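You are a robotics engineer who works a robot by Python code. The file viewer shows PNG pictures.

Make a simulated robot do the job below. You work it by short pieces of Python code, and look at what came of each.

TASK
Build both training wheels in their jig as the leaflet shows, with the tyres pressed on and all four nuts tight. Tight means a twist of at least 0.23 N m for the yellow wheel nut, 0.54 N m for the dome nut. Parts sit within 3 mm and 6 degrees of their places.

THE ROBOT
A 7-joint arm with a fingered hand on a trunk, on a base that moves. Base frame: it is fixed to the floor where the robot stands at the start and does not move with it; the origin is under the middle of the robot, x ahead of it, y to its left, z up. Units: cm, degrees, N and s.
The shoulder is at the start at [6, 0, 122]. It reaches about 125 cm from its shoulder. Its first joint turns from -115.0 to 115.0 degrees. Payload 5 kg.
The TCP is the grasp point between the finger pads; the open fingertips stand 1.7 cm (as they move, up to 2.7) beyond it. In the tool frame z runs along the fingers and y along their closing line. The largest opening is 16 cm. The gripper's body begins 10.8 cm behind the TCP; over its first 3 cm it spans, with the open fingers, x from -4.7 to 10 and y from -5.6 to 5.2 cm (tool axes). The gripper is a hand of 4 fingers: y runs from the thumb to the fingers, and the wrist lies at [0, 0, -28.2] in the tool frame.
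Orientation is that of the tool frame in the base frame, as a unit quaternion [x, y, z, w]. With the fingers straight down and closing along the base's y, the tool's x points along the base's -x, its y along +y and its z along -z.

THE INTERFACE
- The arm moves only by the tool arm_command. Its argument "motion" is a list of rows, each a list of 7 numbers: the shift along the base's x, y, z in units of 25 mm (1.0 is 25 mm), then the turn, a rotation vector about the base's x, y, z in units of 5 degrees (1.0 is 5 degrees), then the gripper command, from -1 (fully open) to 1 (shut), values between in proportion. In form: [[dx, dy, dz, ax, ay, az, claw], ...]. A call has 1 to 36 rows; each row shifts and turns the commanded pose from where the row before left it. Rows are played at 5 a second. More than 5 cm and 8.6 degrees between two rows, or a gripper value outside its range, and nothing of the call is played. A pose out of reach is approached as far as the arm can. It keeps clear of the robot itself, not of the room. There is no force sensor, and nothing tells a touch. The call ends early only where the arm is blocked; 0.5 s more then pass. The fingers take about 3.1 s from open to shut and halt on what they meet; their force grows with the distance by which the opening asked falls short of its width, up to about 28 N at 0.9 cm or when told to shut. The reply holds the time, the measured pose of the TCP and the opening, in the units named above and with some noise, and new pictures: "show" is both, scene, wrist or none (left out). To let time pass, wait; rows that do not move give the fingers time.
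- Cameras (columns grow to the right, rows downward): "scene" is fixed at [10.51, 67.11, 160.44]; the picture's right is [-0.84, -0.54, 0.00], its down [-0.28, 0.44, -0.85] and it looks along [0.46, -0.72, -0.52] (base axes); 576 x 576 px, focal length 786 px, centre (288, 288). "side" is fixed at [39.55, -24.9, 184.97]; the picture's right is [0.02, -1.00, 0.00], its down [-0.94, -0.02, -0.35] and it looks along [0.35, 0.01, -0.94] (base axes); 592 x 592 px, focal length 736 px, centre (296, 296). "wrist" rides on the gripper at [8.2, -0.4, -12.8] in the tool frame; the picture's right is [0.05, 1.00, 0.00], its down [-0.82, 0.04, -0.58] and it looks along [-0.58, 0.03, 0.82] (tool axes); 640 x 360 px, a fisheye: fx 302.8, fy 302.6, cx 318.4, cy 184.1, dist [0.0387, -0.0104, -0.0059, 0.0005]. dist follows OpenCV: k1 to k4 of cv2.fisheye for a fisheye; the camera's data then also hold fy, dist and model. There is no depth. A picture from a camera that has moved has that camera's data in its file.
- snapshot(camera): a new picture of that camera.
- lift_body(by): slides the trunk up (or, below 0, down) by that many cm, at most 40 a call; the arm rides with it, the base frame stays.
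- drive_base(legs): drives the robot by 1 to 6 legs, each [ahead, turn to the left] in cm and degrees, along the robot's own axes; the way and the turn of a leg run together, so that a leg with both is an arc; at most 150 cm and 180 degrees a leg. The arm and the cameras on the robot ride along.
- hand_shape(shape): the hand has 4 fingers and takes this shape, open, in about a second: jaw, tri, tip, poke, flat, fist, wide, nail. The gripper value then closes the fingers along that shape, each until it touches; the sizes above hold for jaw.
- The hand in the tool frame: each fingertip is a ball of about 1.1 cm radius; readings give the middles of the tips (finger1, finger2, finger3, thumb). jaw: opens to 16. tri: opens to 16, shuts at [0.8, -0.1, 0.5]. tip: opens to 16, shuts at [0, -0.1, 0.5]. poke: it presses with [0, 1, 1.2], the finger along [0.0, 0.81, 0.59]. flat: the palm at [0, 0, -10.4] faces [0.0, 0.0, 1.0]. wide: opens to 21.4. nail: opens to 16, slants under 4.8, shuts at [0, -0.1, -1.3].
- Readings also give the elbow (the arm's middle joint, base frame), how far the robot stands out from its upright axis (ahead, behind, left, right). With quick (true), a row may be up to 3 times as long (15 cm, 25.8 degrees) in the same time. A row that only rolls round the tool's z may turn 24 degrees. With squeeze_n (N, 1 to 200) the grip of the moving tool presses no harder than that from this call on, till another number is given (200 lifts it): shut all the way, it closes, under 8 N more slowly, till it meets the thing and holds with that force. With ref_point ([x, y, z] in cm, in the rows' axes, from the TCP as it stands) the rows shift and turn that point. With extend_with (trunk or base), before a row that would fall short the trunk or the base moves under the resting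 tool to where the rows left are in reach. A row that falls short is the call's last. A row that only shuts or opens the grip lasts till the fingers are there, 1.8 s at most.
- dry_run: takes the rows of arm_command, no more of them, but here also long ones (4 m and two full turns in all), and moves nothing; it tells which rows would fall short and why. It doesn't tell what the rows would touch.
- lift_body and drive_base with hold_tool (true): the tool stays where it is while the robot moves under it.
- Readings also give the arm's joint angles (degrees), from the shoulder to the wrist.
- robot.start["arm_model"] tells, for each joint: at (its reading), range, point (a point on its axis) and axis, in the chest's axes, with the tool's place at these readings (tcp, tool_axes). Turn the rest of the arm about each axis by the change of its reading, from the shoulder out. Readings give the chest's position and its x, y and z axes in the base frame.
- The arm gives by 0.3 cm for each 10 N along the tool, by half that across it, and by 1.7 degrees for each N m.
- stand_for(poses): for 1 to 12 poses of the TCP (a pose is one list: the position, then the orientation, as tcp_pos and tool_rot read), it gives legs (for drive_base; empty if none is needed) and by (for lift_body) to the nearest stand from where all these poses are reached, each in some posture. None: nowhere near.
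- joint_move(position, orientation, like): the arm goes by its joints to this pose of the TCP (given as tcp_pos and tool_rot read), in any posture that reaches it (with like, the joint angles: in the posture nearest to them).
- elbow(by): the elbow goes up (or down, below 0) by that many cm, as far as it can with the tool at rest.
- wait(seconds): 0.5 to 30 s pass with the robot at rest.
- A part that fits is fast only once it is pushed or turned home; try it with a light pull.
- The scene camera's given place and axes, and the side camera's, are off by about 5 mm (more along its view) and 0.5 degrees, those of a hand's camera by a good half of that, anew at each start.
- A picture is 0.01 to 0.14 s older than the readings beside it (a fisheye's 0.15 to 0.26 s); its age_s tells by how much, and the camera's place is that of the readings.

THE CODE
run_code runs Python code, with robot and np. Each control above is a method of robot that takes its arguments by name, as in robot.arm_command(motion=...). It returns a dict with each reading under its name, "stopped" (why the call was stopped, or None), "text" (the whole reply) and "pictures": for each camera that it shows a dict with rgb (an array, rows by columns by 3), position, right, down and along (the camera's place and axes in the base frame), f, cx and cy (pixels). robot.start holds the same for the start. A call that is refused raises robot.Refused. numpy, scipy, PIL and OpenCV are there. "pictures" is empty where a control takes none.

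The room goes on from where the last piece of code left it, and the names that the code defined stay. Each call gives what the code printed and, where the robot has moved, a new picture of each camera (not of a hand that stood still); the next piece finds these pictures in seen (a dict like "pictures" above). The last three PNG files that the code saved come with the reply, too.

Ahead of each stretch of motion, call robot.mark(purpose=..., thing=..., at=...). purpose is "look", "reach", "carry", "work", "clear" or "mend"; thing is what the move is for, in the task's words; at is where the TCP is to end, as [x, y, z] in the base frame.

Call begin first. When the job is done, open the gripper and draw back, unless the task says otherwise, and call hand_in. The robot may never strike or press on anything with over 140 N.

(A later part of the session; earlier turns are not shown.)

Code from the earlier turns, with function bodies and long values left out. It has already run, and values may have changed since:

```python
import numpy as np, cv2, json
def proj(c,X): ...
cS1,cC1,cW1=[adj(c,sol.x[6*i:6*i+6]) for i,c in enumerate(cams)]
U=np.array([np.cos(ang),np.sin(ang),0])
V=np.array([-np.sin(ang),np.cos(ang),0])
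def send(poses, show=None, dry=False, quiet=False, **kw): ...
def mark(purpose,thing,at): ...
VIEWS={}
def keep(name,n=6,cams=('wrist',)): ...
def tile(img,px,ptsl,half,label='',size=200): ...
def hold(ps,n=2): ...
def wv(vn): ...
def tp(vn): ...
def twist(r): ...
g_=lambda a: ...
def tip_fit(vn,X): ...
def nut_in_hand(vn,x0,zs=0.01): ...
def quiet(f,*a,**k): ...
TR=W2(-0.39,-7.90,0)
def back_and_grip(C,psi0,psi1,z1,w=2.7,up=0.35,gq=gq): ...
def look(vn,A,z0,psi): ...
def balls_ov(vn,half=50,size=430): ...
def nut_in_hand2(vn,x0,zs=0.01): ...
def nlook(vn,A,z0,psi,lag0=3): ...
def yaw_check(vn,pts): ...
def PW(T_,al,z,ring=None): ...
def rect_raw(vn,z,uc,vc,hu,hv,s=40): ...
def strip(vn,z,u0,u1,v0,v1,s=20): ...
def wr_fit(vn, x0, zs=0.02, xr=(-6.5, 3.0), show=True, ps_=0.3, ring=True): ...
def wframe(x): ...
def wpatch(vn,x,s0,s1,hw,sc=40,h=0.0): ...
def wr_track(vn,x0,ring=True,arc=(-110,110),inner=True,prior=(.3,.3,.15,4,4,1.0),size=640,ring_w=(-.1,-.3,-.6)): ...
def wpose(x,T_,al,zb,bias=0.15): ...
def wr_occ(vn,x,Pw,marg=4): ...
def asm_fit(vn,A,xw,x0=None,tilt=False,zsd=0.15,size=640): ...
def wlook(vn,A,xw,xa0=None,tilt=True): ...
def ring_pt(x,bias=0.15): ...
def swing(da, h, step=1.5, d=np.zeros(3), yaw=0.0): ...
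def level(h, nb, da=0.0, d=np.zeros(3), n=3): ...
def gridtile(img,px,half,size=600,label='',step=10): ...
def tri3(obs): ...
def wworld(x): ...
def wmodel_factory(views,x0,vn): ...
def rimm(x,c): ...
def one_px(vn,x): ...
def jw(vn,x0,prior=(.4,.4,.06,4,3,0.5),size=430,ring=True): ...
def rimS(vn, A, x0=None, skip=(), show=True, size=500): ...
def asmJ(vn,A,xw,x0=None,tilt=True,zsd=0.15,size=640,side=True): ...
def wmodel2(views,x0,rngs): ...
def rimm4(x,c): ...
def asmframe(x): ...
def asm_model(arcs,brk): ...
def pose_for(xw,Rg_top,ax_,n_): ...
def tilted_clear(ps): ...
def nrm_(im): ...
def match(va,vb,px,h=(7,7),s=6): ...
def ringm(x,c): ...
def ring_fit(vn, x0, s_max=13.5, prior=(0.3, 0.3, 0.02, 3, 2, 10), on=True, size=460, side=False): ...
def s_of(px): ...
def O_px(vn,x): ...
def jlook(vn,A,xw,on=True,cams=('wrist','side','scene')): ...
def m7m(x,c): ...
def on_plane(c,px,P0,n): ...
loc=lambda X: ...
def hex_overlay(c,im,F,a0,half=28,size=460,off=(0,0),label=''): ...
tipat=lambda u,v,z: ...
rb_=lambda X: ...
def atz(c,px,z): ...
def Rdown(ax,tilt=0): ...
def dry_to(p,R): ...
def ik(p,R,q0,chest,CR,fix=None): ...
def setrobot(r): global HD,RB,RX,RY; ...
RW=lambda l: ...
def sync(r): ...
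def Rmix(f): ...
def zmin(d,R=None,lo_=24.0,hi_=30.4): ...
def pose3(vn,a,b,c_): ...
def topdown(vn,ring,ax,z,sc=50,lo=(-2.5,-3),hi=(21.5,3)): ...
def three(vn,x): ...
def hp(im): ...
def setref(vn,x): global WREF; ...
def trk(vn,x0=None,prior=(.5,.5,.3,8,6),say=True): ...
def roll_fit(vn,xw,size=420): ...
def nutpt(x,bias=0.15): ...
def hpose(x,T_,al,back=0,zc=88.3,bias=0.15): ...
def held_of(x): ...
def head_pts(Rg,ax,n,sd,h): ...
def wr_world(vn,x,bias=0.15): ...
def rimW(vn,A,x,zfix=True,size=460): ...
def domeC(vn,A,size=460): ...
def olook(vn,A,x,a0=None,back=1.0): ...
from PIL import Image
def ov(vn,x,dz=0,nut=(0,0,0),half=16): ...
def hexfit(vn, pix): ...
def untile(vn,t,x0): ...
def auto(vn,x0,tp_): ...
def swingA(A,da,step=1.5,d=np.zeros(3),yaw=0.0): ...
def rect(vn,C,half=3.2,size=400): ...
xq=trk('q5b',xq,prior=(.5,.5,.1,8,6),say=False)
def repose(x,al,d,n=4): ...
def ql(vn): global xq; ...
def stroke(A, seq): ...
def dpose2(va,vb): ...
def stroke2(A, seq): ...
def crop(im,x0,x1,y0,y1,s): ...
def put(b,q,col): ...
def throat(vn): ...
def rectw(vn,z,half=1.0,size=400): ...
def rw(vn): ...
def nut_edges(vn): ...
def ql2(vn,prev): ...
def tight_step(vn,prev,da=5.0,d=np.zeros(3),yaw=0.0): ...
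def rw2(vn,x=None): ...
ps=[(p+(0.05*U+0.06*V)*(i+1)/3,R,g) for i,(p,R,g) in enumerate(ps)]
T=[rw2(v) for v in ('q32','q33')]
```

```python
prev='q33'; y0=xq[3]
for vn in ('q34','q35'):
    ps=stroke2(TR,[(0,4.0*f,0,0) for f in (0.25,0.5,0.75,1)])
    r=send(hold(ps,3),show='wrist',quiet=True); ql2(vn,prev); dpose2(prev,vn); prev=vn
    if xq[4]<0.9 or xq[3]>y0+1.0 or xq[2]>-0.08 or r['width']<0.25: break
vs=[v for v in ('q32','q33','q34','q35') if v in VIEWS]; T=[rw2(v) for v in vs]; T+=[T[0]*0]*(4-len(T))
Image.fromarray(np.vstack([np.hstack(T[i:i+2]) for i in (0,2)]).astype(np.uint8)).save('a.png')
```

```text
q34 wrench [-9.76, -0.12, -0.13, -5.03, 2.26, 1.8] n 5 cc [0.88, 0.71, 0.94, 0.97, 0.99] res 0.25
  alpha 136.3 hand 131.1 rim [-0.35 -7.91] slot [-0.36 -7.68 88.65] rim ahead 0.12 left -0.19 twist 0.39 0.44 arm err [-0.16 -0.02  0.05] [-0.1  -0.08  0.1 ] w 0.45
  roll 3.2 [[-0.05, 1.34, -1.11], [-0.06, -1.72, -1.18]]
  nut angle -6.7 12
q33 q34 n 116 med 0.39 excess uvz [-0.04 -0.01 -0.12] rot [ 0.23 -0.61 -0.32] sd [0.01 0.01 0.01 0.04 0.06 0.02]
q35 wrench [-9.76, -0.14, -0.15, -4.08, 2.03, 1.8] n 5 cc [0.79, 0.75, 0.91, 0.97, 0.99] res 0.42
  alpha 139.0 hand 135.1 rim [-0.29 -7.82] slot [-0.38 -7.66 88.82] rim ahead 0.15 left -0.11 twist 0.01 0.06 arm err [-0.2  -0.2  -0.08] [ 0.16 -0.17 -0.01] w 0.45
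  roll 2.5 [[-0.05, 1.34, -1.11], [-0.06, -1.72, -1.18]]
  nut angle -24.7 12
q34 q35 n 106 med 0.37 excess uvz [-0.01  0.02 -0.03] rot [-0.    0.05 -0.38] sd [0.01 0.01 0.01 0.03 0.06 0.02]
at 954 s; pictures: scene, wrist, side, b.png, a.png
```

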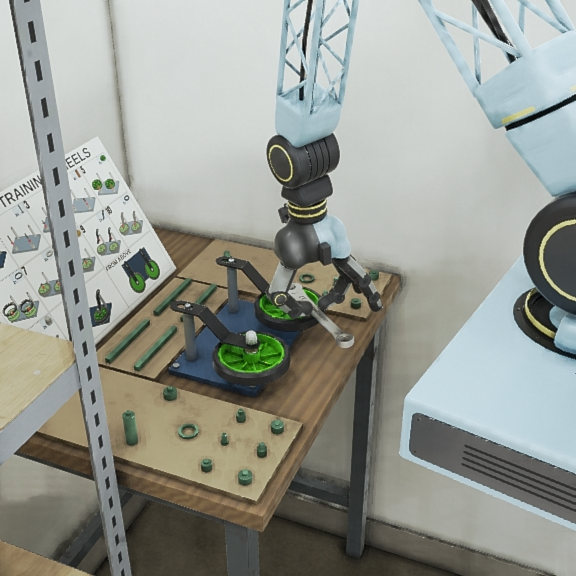

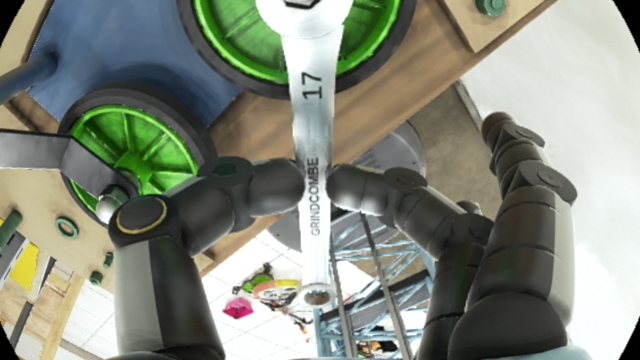

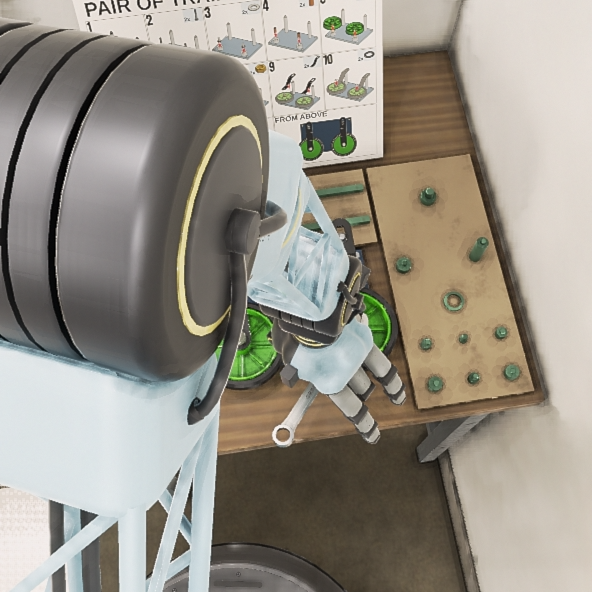

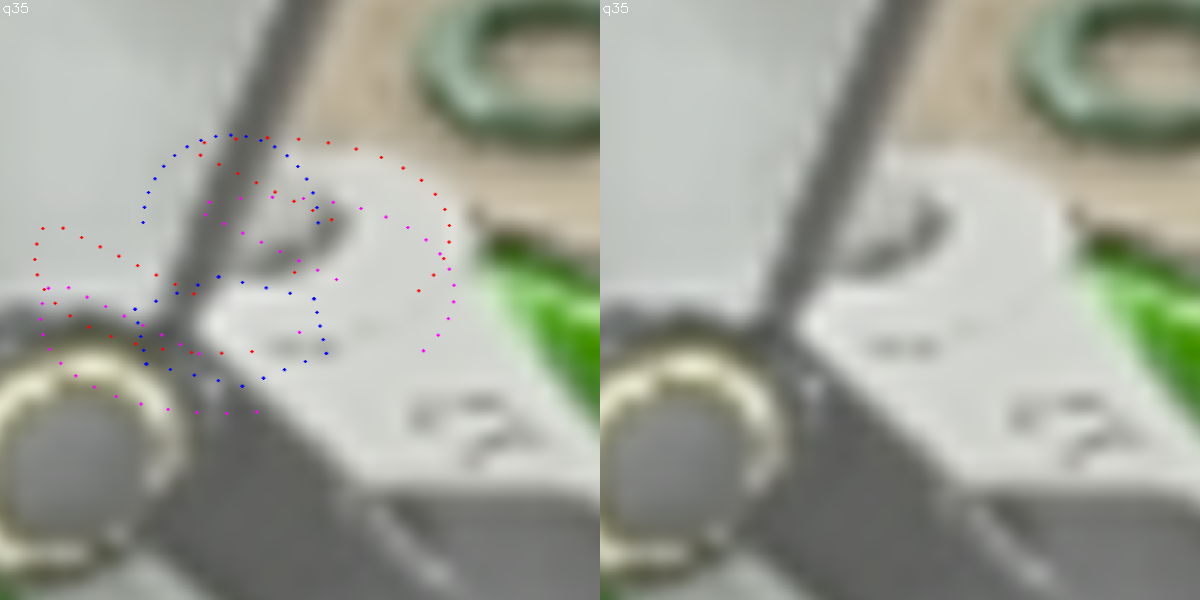

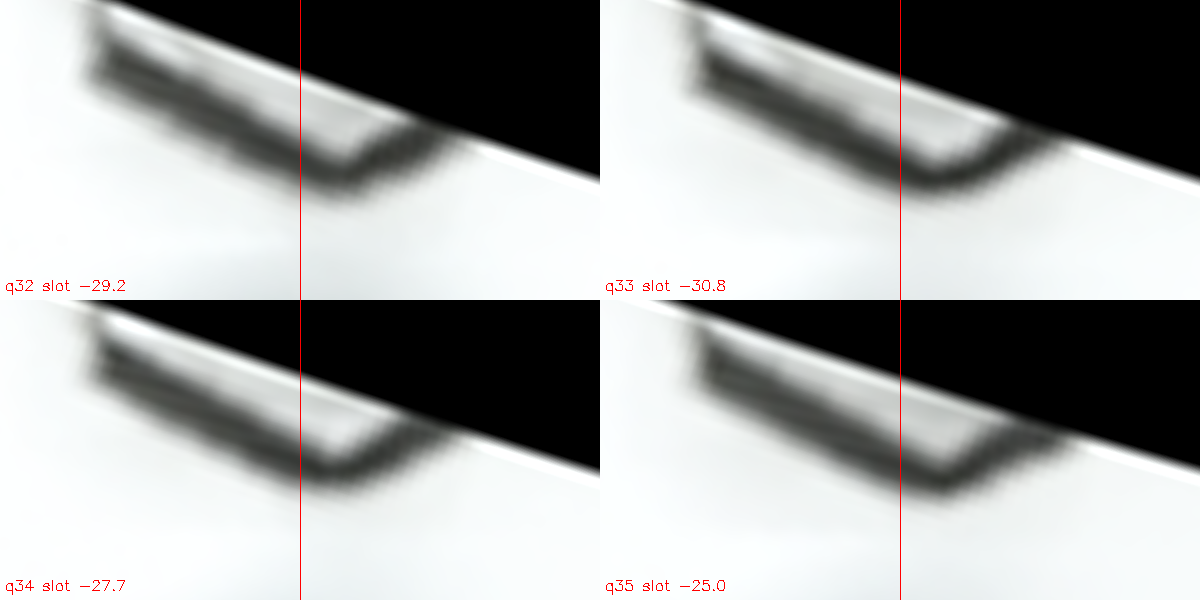

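```python
prev='q35'
for vn,dz in (('q36',-0.17),('q37',0)):
    ps=stroke2(TR,[(0,3.6*f,dz*min(1,2*f),0) for f in (0.25,0.5,0.75,1)])
    ps=[(p+(0.05*U+0.05*V)*(i+1)/4,R,g) for i,(p,R,g) in enumerate(ps)]
    r=send(hold(ps,3),show='wrist',quiet=True); ql2(vn,prev); dpose2(prev,vn); prev=vn
    tw=twist(r)[2]
    if xq[4]<0.2 or tw<-0.55 or xq[2]>-0.08 or r['width']<0.25: break
vs=[v for v in ('q34','q35','q36','q37') if v in VIEWS]; T=[rw2(v) for v in vs]; T+=[T[0]*0]*(4-len(T))
Image.fromarray(np.vstack([np.hstack(T[i:i+2]) for i in (0,2)]).astype(np.uint8)).save('a.png')
```

```text
q36 wrench [-9.76, -0.18, -0.15, -3.03, 0.72, 1.8] n 5 cc [0.84, 0.89, 0.92, 0.98, 0.99] res 0.31
  alpha 141.2 hand 138.7 rim [-0.42 -7.9 ] slot [-0.54 -7.82 88.73] rim ahead 0.14 left -0.03 twist -0.50 -0.53 arm err [-0.24 -0.11  0.05] [ 0.01 -0.13  0.  ] w 0.44
  roll 2.2 [[-0.05, 1.34, -1.11], [0.03, -1.88, -1.2]]
  nut angle -24.6 14
q35 q36 n 107 med 0.45 excess uvz [-0.03 -0.03 -0.07] rot [ 0.02 -0.07 -0.46] sd [0.01 0.01 0.01 0.03 0.06 0.02]
q37 wrench [-9.79, -0.21, -0.08, -2.74, 1.49, 1.8] n 5 cc [0.65, 0.91, 0.95, 0.98, 0.99] res 3.67
  alpha 144.5 hand 142.3 rim [-0.27 -7.98] slot [-0.39 -7.83 88.64] rim ahead 0.16 left -0.11 twist -0.39 -0.31 arm err [-0.1  -0.13 -0.03] [-0.03 -0.12  0.1 ] w 0.39
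  roll -0.2 [[-0.03, 1.27, -1.16], [0.03, -1.88, -1.2]]
  nut angle -21.3 14
q36 q37 n 120 med 0.43 excess uvz [-0.08  0.01 -0.01] rot [ 0.07 -0.27 -0.07] sd [0.01 0.01 0.01 0.03 0.06 0.02]
at 957 s; pictures: scene, wrist, side, b.png, a.png
```

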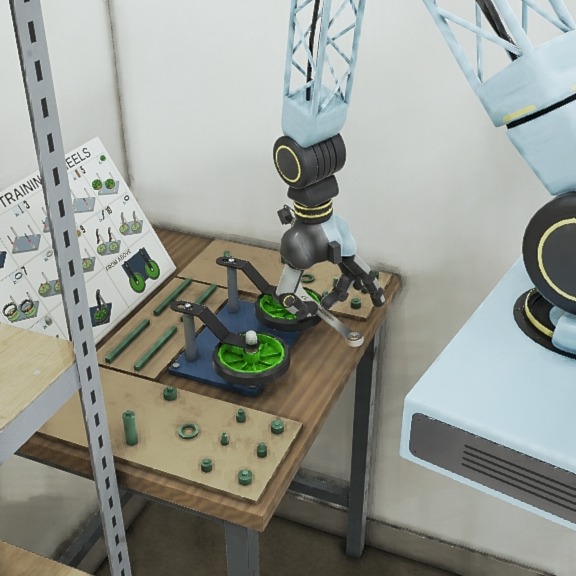

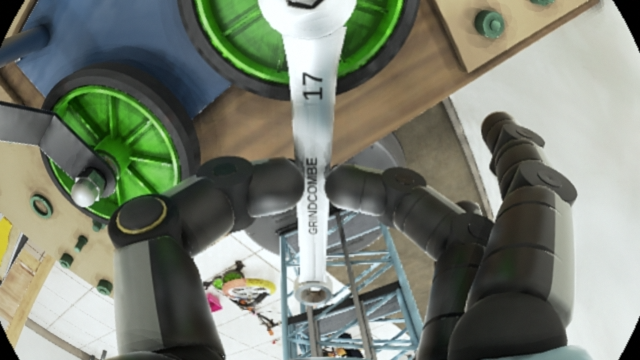

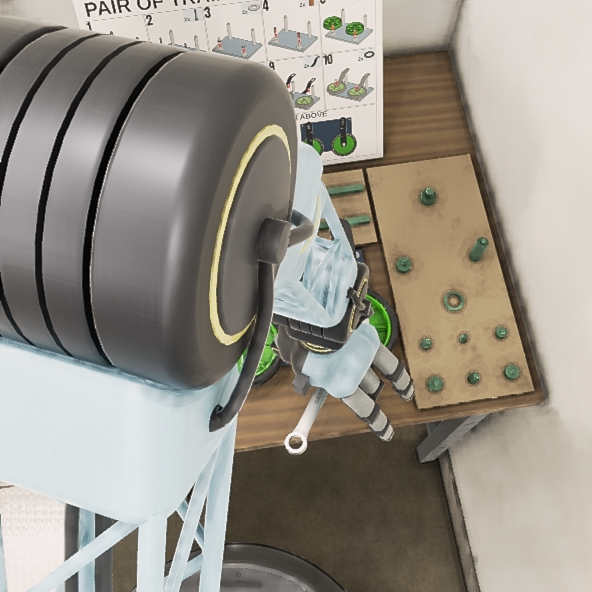

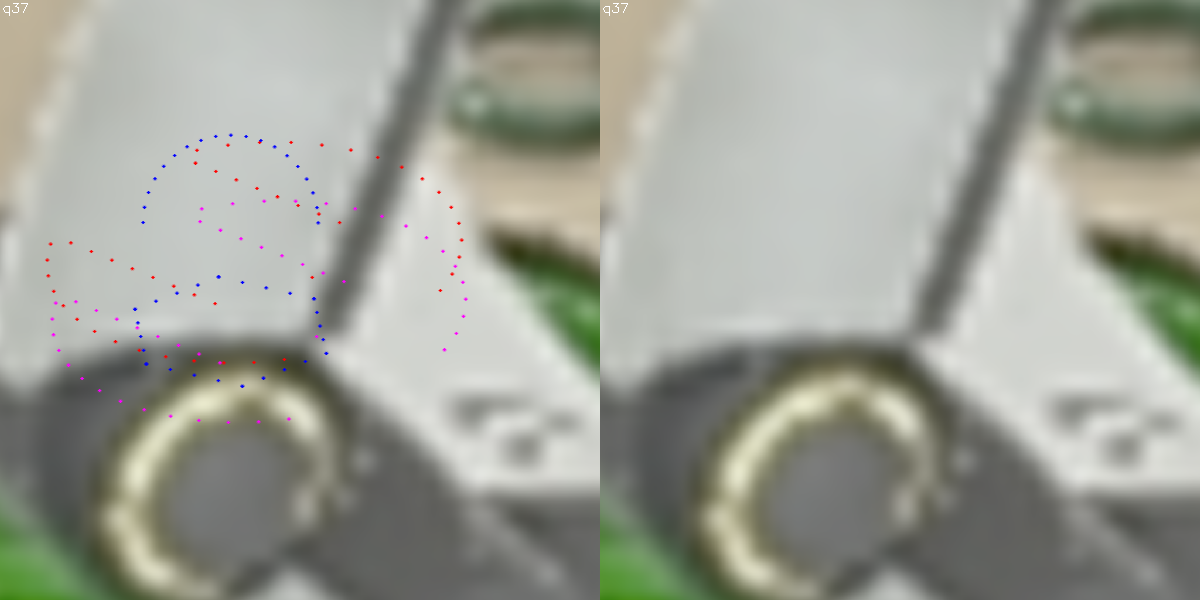

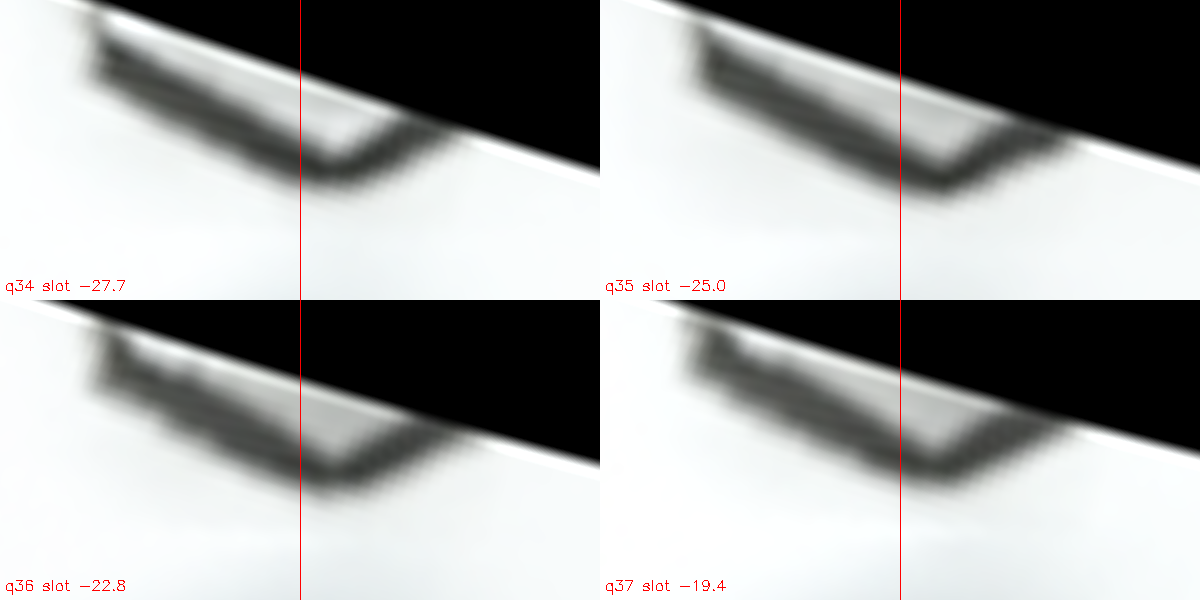

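```python
keep('q37b',24,('wrist','scene','side'))
x=trk('q37b',np.r_[-9.76,-0.2,-0.15,-2.7,0.8,1.8],prior=(.5,.5,.3,8,6)); x=trk('q37b',x,prior=(.5,.5,.3,8,6))
rows=[]
for vn in ('q2b','q22','q31','q37b'):
    c,im=wv(vn); rows.append(tile(g_(im),(313,185),[],36,vn,300))
row2=[]
for vn in ('q2b','q22','q31','q37b'):
    p,R=tp(vn); row2.append(tile(g_(VIEWS[vn]['scene']['rgb']),proj(cC1,p),[],18,vn,300))
Image.fromarray(np.vstack([np.hstack(rows),np.hstack(row2)]).astype(np.uint8)).save('a.png')
for vn in ('q2b','q22','q31','q35','q37b'):
    x=trk(vn,np.r_[-9.7,-0.2,-0.2,{'q2b':-0.6,'q22':-0.7,'q31':-6.3,'q35':-4,'q37b':-2.7}[vn],{'q2b':0,'q22':-3,'q31':-3,'q35':2,'q37b':1}[vn],1.8],prior=(.5,.5,.5,8,6),say=False); x=trk(vn,x,prior=(.5,.5,.5,8,6)); print(VIEWS[vn]['r']['fingertips'][1::2],VIEWS[vn]['r']['width'])
```

```text
q37b wrench [-9.8, -0.21, -0.08, -2.75, 1.5, 1.8] n 5 cc [0.65, 0.9, 0.96, 0.98, 0.99] res 3.52
q37b wrench [-9.8, -0.21, -0.08, -2.74, 1.51, 1.8] n 5 cc [0.65, 0.91, 0.95, 0.98, 0.99] res 3.65
q2b wrench [-9.65, -0.17, -0.42, -0.69, 0.0, 1.8] n 5 cc [0.94, 0.83, 0.68, 0.98, 0.99] res 0.25
[[-0.01, 1.4, -1.0], [0.01, -1.84, -1.34]] 0.54
q22 wrench [-9.66, -0.31, -0.33, -0.71, -3.13, 1.8] n 5 cc [0.93, 0.74, 0.7, 0.97, 0.99] res 0.14
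[[0.0, 1.23, -1.04], [0.06, -2.01, -1.2]] 0.47
q31 wrench [-9.73, 0.05, -0.22, -6.32, -3.24, 1.8] n 5 cc [0.78, 0.76, 0.91, 0.98, 0.98] res 0.18
[[-0.06, 1.54, -1.03], [0.1, -1.7, -1.28]] 0.64
q35 wrench [-9.76, -0.14, -0.15, -4.08, 2.03, 1.8] n 5 cc [0.79, 0.75, 0.91, 0.97, 0.99] res 0.41
[[-0.05, 1.34, -1.11], [-0.06, -1.72, -1.18]] 0.45
q37b wrench [-9.8, -0.21, -0.07, -2.74, 1.55, 1.8] n 5 cc [0.65, 0.91, 0.95, 0.98, 0.99] res 3.66
[[-0.03, 1.27, -1.16], [0.03, -1.88, -1.2]] 0.39
at 957 s; pictures: a.png
```

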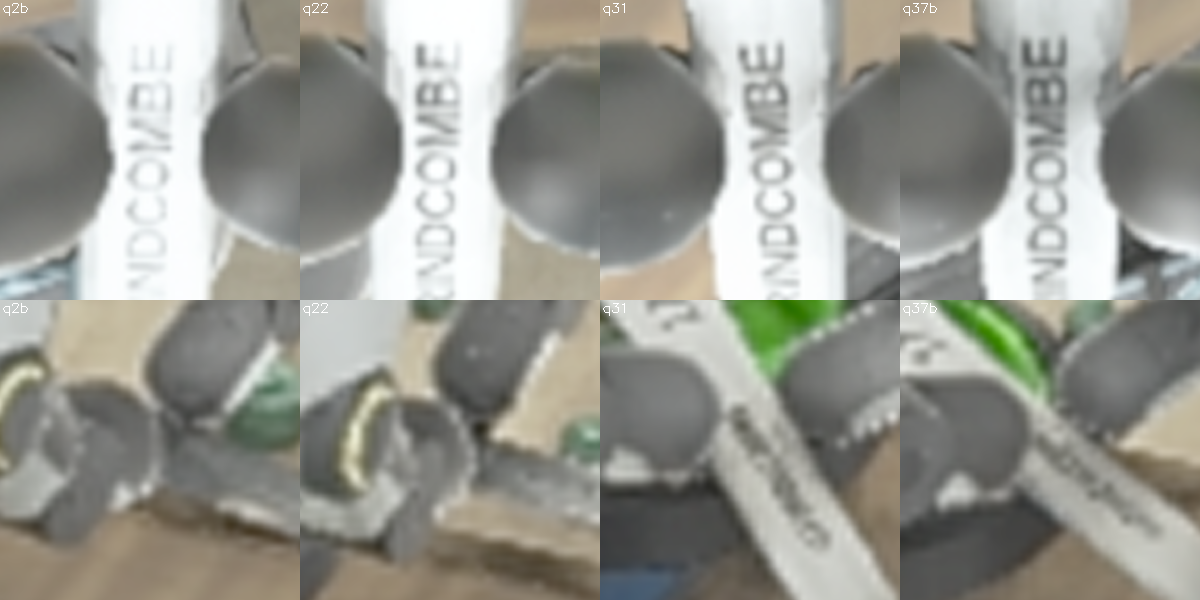

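```python
xq=np.r_[-9.78,-0.2,-0.11,-2.75,1.0,1.8]
yw=[-0.4,-0.8,-1.2,-1.6,-2.0,-2.5,-3.0,-2.6,-2.2,-1.8,-1.4,-1.0,-1.4,-1.8,-2.2]
zz=[0.08,0.16,0.24,0.3,0.3,0.3,0.3,0.3,0.3,0.3,0.3,0.3,0.3,0.3,0.3]
ps=stroke2(TR,[(0,a,z,min(2.0,0.5*(i+1))) for i,(a,z) in enumerate(zip(yw,zz))])
r=send(hold(ps,3),show='wrist')
ql2('q38','q37b'); dpose2('q37b','q38')
T=[rw2(v) for v in ('q37b','q38')]
Image.fromarray(np.hstack(T).astype(np.uint8)).save('a.png')
```

```text
t 961.3 stop None bench [-7.87 -2.95 89.25] err [-0.13  0.11  0.04] rerr [0.4  0.1  0.12] w 0.35 q [10.6, 33.9, -7.5, 132.4, 4.0, 14.8, 98.8] elbow [-18.72   7.86 161.02]
q38 wrench [-9.78, -0.24, -0.05, -2.55, 2.75, 1.8] n 5 cc [0.8, 0.78, 0.92, 0.98, 0.98] res 0.27
  alpha 142.7 hand 140.1 rim [-0.37 -7.95] slot [-0.47 -7.81 88.73] rim ahead 0.14 left -0.10 twist 0.12 -0.00 arm err [-0.17 -0.03 -0.04] [-0.05 -0.07  0.16] w 0.35
  roll -0.5 [[-0.03, 1.27, -1.16], [0.03, -1.88, -1.2]]
  nut angle -21.4 15
q37b q38 n 105 med 0.35 excess uvz [ 0.03 -0.06  0.04] rot [0.04 0.1  0.47] sd [0.01 0.01 0.01 0.03 0.07 0.02]
at 961 s; pictures: scene, wrist, side, b.png, a.png
```

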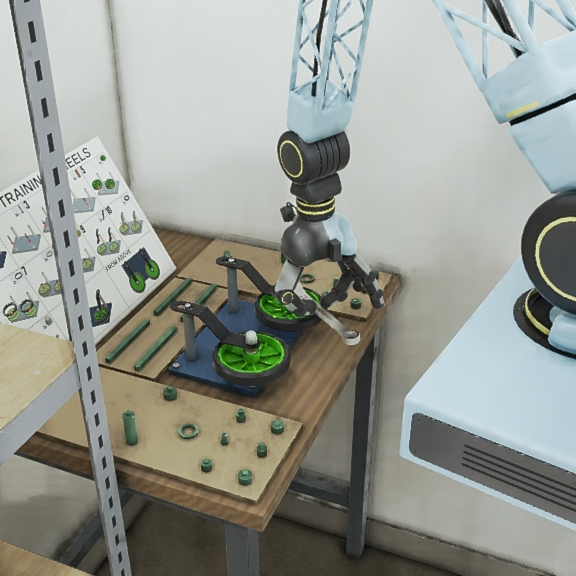

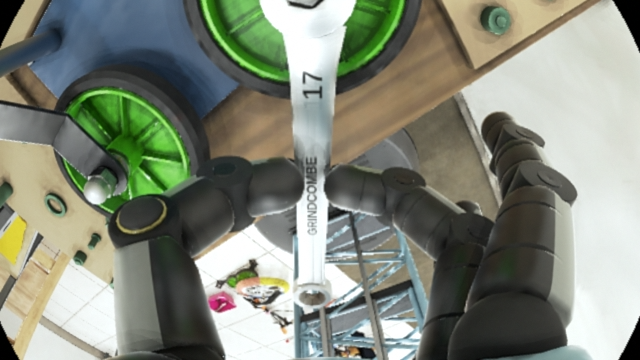

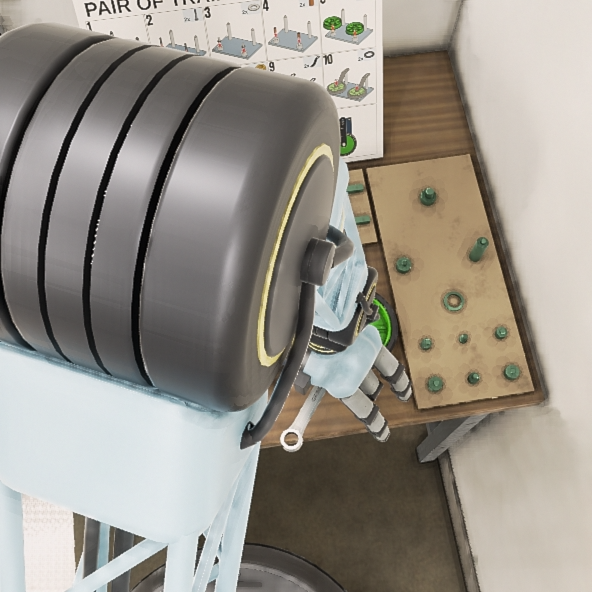

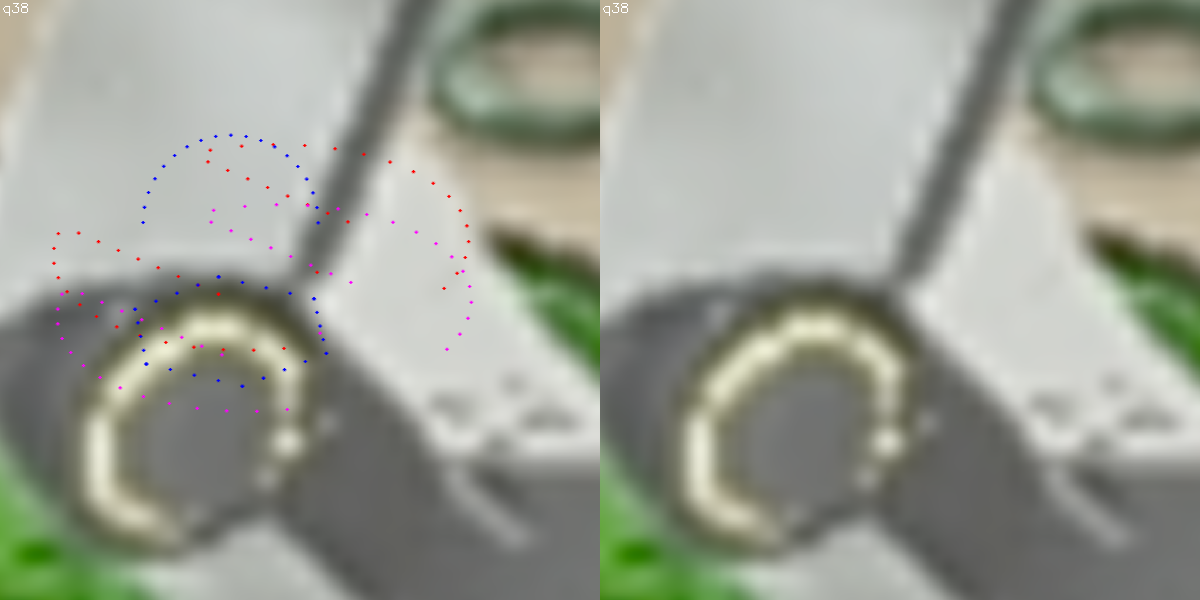

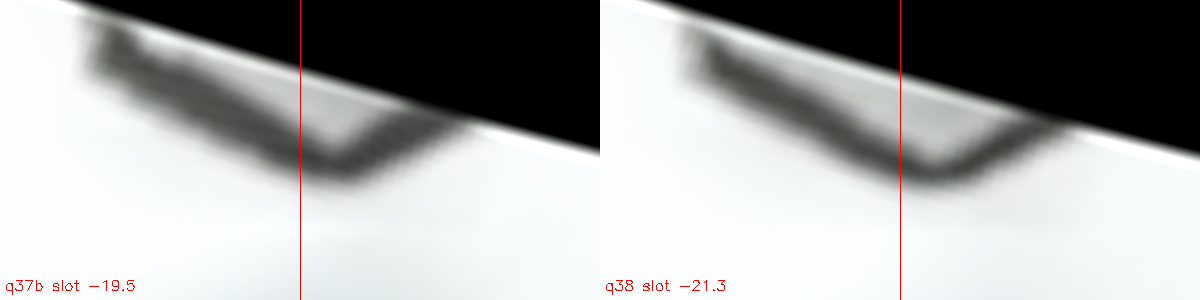

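```python
keep('q38b',24,('wrist','scene','side'))
ts=[]
for vn,x0 in (('q17b',(-0.76,-2.4)),('q20b',(-1.2,-2.2)),('q27b',(-3.6,-4.2)),('q31',(-6.3,-3.3)),('q33',(-5.7,2.1)),('q35',(-4.1,2)),('q37b',(-2.7,1)),('q38b',(-2.55,2.7))):
    x=trk(vn,np.r_[-9.72,-0.2,-0.2,x0[0],x0[1],1.8],prior=(.5,.5,.3,8,6),say=False); x=trk(vn,x,prior=(.5,.5,.3,8,6),say=False)
    ro,t=quiet(roll_fit,vn,x,size=300); x[5]=ro; Rg,ax,n,sd=wr_world(vn,x,0); l_=np.cross(n,ax)
    print(vn,'in-hand roll %.1f'%ro,'world roll (near side up +) %.1f'%np.degrees(np.arcsin(l_[2])),'pitch (handle up +) %.1f'%np.degrees(np.arcsin(-ax[2])),'z',round(x[2],2)); ts.append(t)
Image.fromarray(np.vstack([np.hstack(ts[:4]),np.hstack(ts[4:])]).astype(np.uint8)).save('a.png')
q=proj(cC1,TR+[0,0,88]-7*U+5*V)
Image.fromarray(tile(g_(VIEWS['q38b']['scene']['rgb']),q,[],55,'q38b',900).astype(np.uint8)).save('b.png')
```

```text
q17b in-hand roll 11.2 world roll (near side up +) -0.9 pitch (handle up +) -2.5 z -0.38
q20b in-hand roll 2.1 world roll (near side up +) -5.2 pitch (handle up +) -2.0 z -0.32
q27b in-hand roll 1.2 world roll (near side up +) -5.4 pitch (handle up +) -3.5 z -0.32
q31 in-hand roll 1.8 world roll (near side up +) -4.9 pitch (handle up +) -2.3 z -0.22
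q33 in-hand roll 2.9 world roll (near side up +) -2.8 pitch (handle up +) 2.6 z -0.16
q35 in-hand roll 2.5 world roll (near side up +) -2.9 pitch (handle up +) 2.4 z -0.15
q37b in-hand roll 0.0 world roll (near side up +) -5.3 pitch (handle up +) 1.8 z -0.08
q38b in-hand roll -0.5 world roll (near side up +) -3.7 pitch (handle up +) 3.1 z -0.05
at 961 s; pictures: a.png, b.png
```

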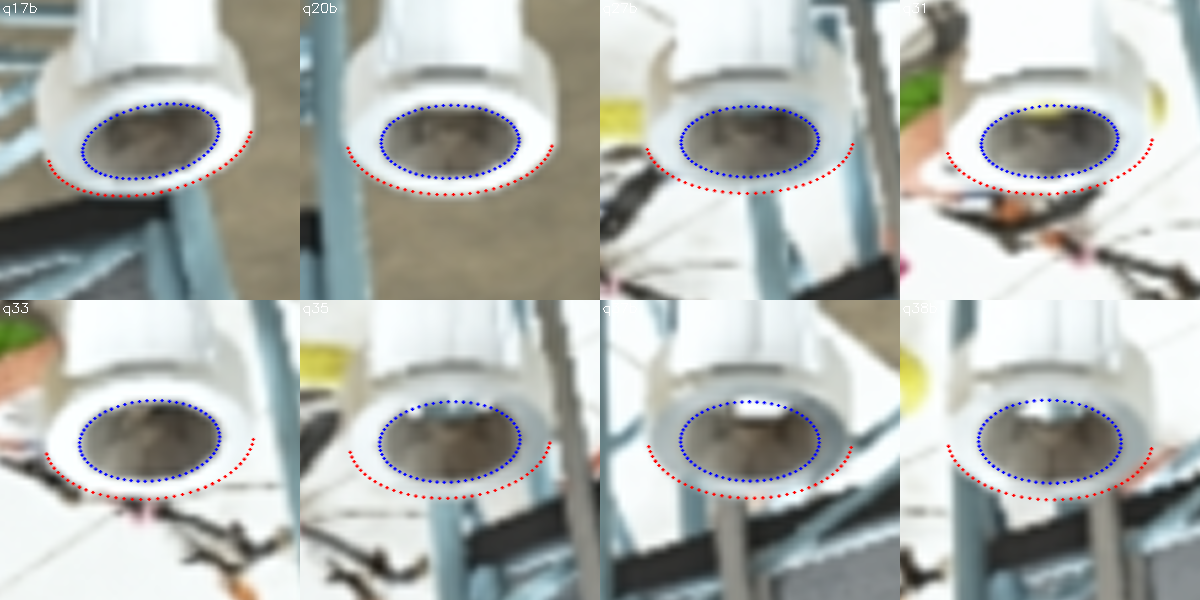

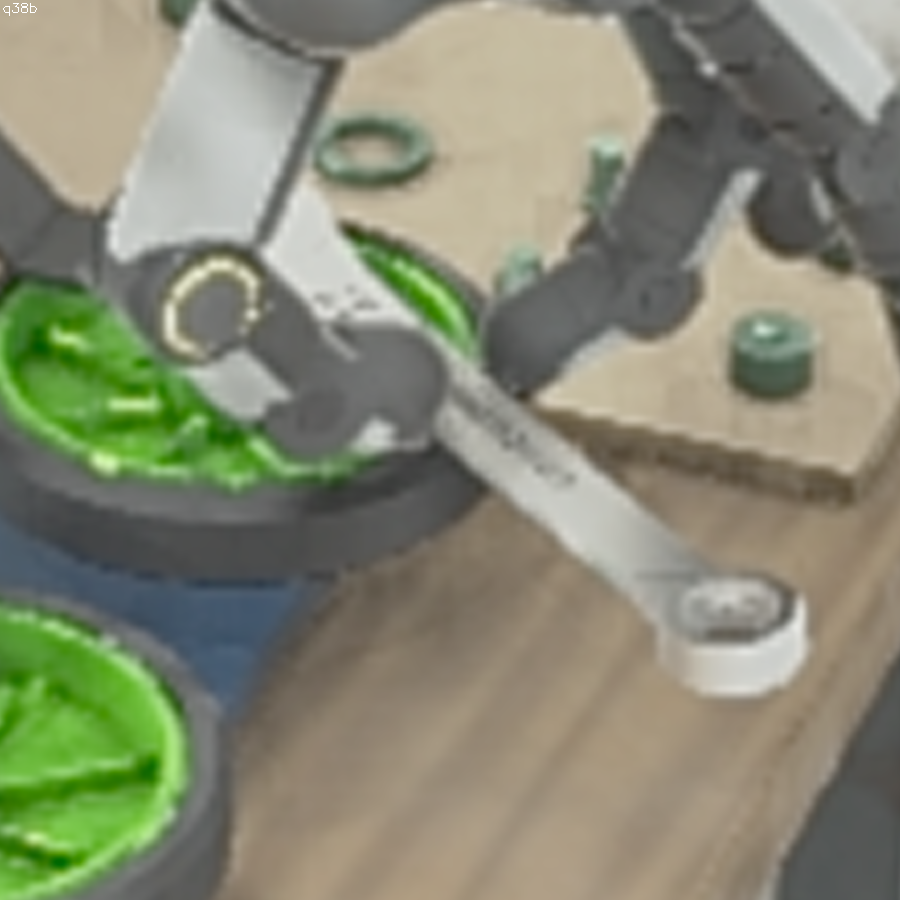

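```python
xq=trk('q38b',xq,prior=(.5,.5,.3,8,6)); xq[5]=0.0
def corner(vn):
    o=cv2.cvtColor(rw2(vn),cv2.COLOR_RGB2GRAY).astype(float); o[:,298:303]=np.nan
    ys=[]
    for x in range(240,420,3):
        if 297<x<304: continue
        col=o[:,x]; top=np.argmax(col>100); j=top+8+np.nanargmin(col[top+8:230]); ys.append((x,j))
    return ys
prev='q38b'
for vn,da,dz in (('q39',5.0,-0.13),('q40',3.0,0)):
    n=int(da/0.8); ps=stroke2(TR,[(0,da*(i+1)/n,dz*min(1,(i+1)/2),0) for i in range(n)])
    r=send(hold(ps,3),show='wrist',quiet=True); ql2(vn,prev); dpose2(prev,vn); prev=vn
    tw=twist(r)[2]
    if xq[4]<0.8 or tw<-0.6 or xq[2]>0.0 or r['width']<0.25 or xq[3]>-1.3: break
vs=[v for v in ('q37b','q38b','q39','q40') if v in VIEWS]; T=[rw2(v) for v in vs]; T+=[T[0]*0]*(4-len(T))
Image.fromarray(np.vstack([np.hstack(T[i:i+2]) for i in (0,2)]).astype(np.uint8)).save('a.png')
```

```text
q38b wrench [-9.78, -0.24, -0.05, -2.55, 2.77, 1.8] n 5 cc [0.8, 0.78, 0.92, 0.98, 0.98] res 0.27
q39 wrench [-9.79, -0.24, -0.05, -2.49, 2.38, 0.0] n 5 cc [0.64, 0.89, 0.95, 0.98, 0.98] res 2.48
  alpha 147.5 hand 145.1 rim [-0.31 -8.04] slot [-0.44 -7.93 88.57] rim ahead 0.15 left -0.07 twist 0.03 -0.06 arm err [-0.07  0.01  0.03] [ 0.04  0.01 -0.01] w 0.38
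  roll -4.6 [[-0.03, 1.27, -1.16], [0.03, -1.88, -1.2]]
  nut angle -17.7 14
q38b q39 n 108 med 0.41 excess uvz [-0.06 -0.05  0.01] rot [-0.21  0.09 -0.05] sd [0.01 0.01 0.01 0.03 0.06 0.02]
q40 wrench [-9.78, -0.14, -0.06, -2.37, 2.16, 0.0] n 5 cc [0.66, 0.84, 0.88, 0.98, 0.99] res 0.26
  alpha 150.1 hand 148.1 rim [-0.36 -7.91] slot [-0.56 -7.89 88.55] rim ahead 0.20 left 0.03 twist -0.30 -0.36 arm err [-0.21 -0.13  0.08] [-0.04 -0.11  0.1 ] w 0.31
  roll 6.2 [[0.03, 1.42, -1.05], [-0.06, -1.78, -1.2]]
  nut angle -15.4 15
q39 q40 n 158 med 0.27 excess uvz [-0.05  0.06 -0.09] rot [-0.02 -0.15 -0.39] sd [0.01 0.01 0.01 0.02 0.05 0.01]
at 965 s; pictures: scene, wrist, side, b.png, a.png
```

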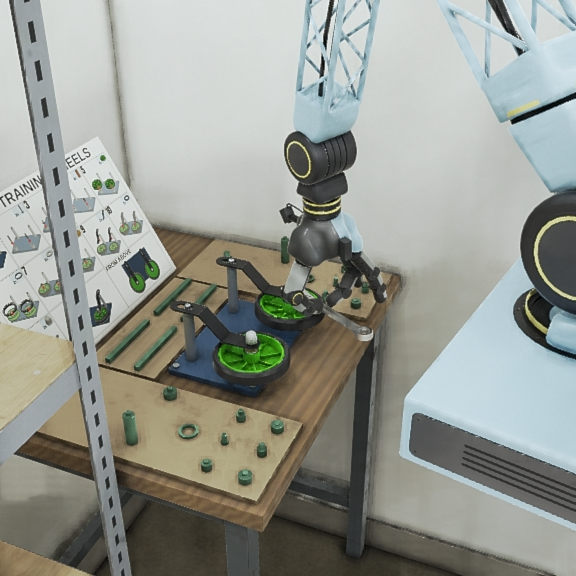

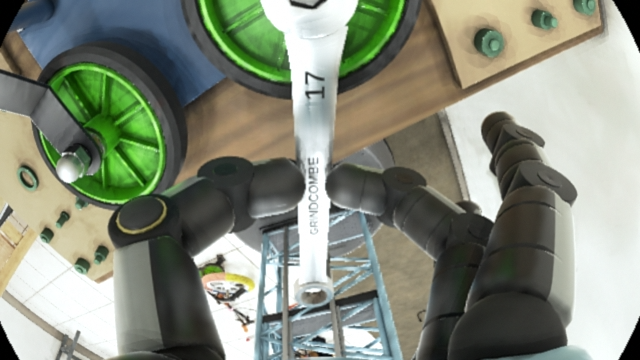

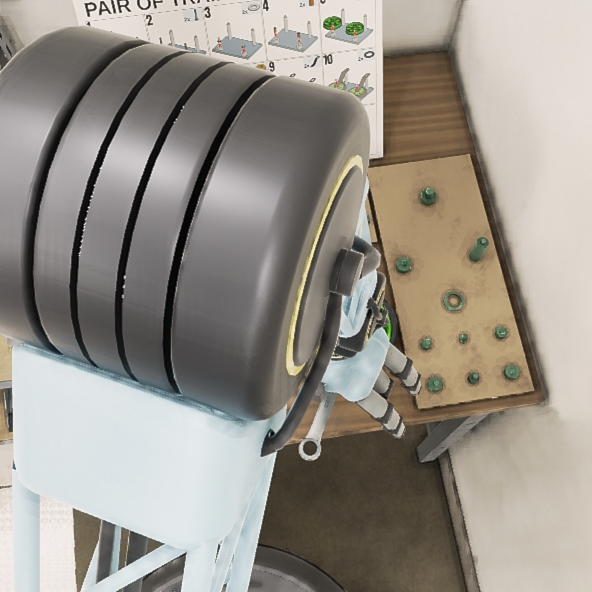

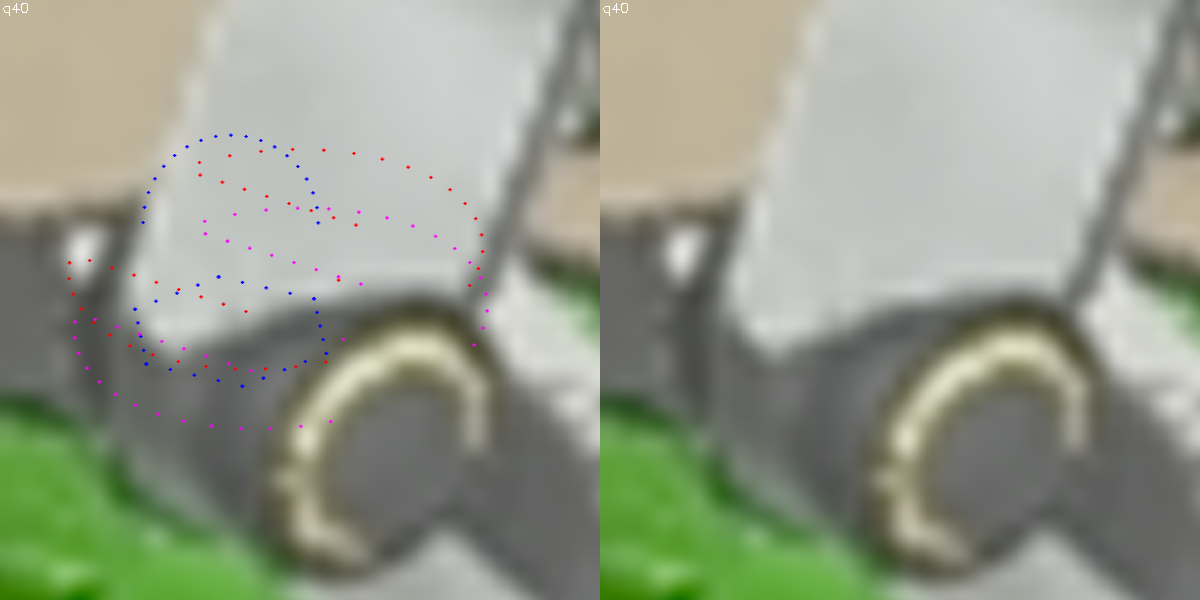

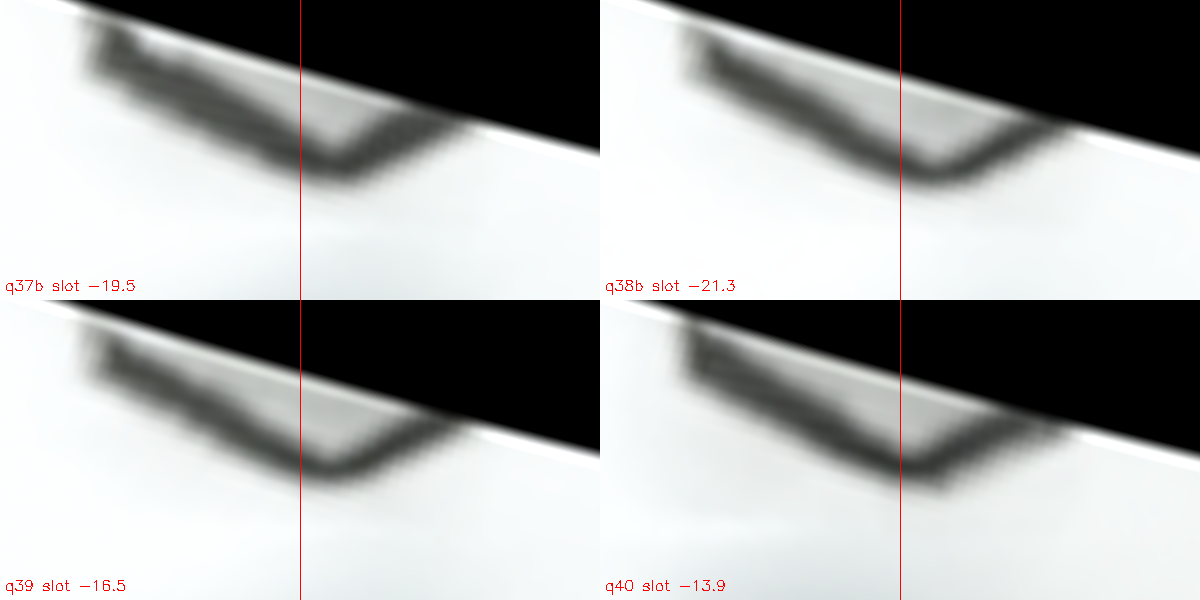

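```python
xq[5]=5.5
ps=stroke2(TR,[(0,-0.6,0,-0.5),(0,-1.2,0.02,-1.0),(0,-1.8,0.1,-1.5),(0,-2.2,0.22,-1.7),(0,-2.3,0.35,-1.7)])
ps=[(p+(0.05*U+0.05*V)*(i+1)/5,R,g) for i,(p,R,g) in enumerate(ps)]
r=send(hold(ps,3),show='wrist',quiet=True); ql2('q41','q40'); dpose2('q40','q41')
T=[rw2(v) for v in ('q40','q41')]
Image.fromarray(np.hstack(T).astype(np.uint8)).save('a.png')
```

```text
q41 wrench [-9.37, -0.4, -0.06, -7.17, 2.9, 5.5] n 1 cc [0.71] res 0.00
  alpha 152.7 hand 145.8 rim [-0.35 -7.9 ] slot [ 0.29 -7.18 88.87] rim ahead -0.49 left -0.83 twist -0.01 -0.05 arm err [-0.22 -0.01 -0.04] [ 0.08 -0.06  0.01] w 0.0
  roll 4.3 [[-0.01, 0.47, -1.34], [0.06, -1.05, -1.68]]
  nut angle -17.4 11
q40 q41 n 153 med 0.46 excess uvz [ 0.02 -0.09  0.11] rot [ 0.18 -0.08  0.29] sd [0.01 0.01 0.01 0.02 0.06 0.01]
at 968 s; pictures: scene, wrist, side, b.png, a.png
```

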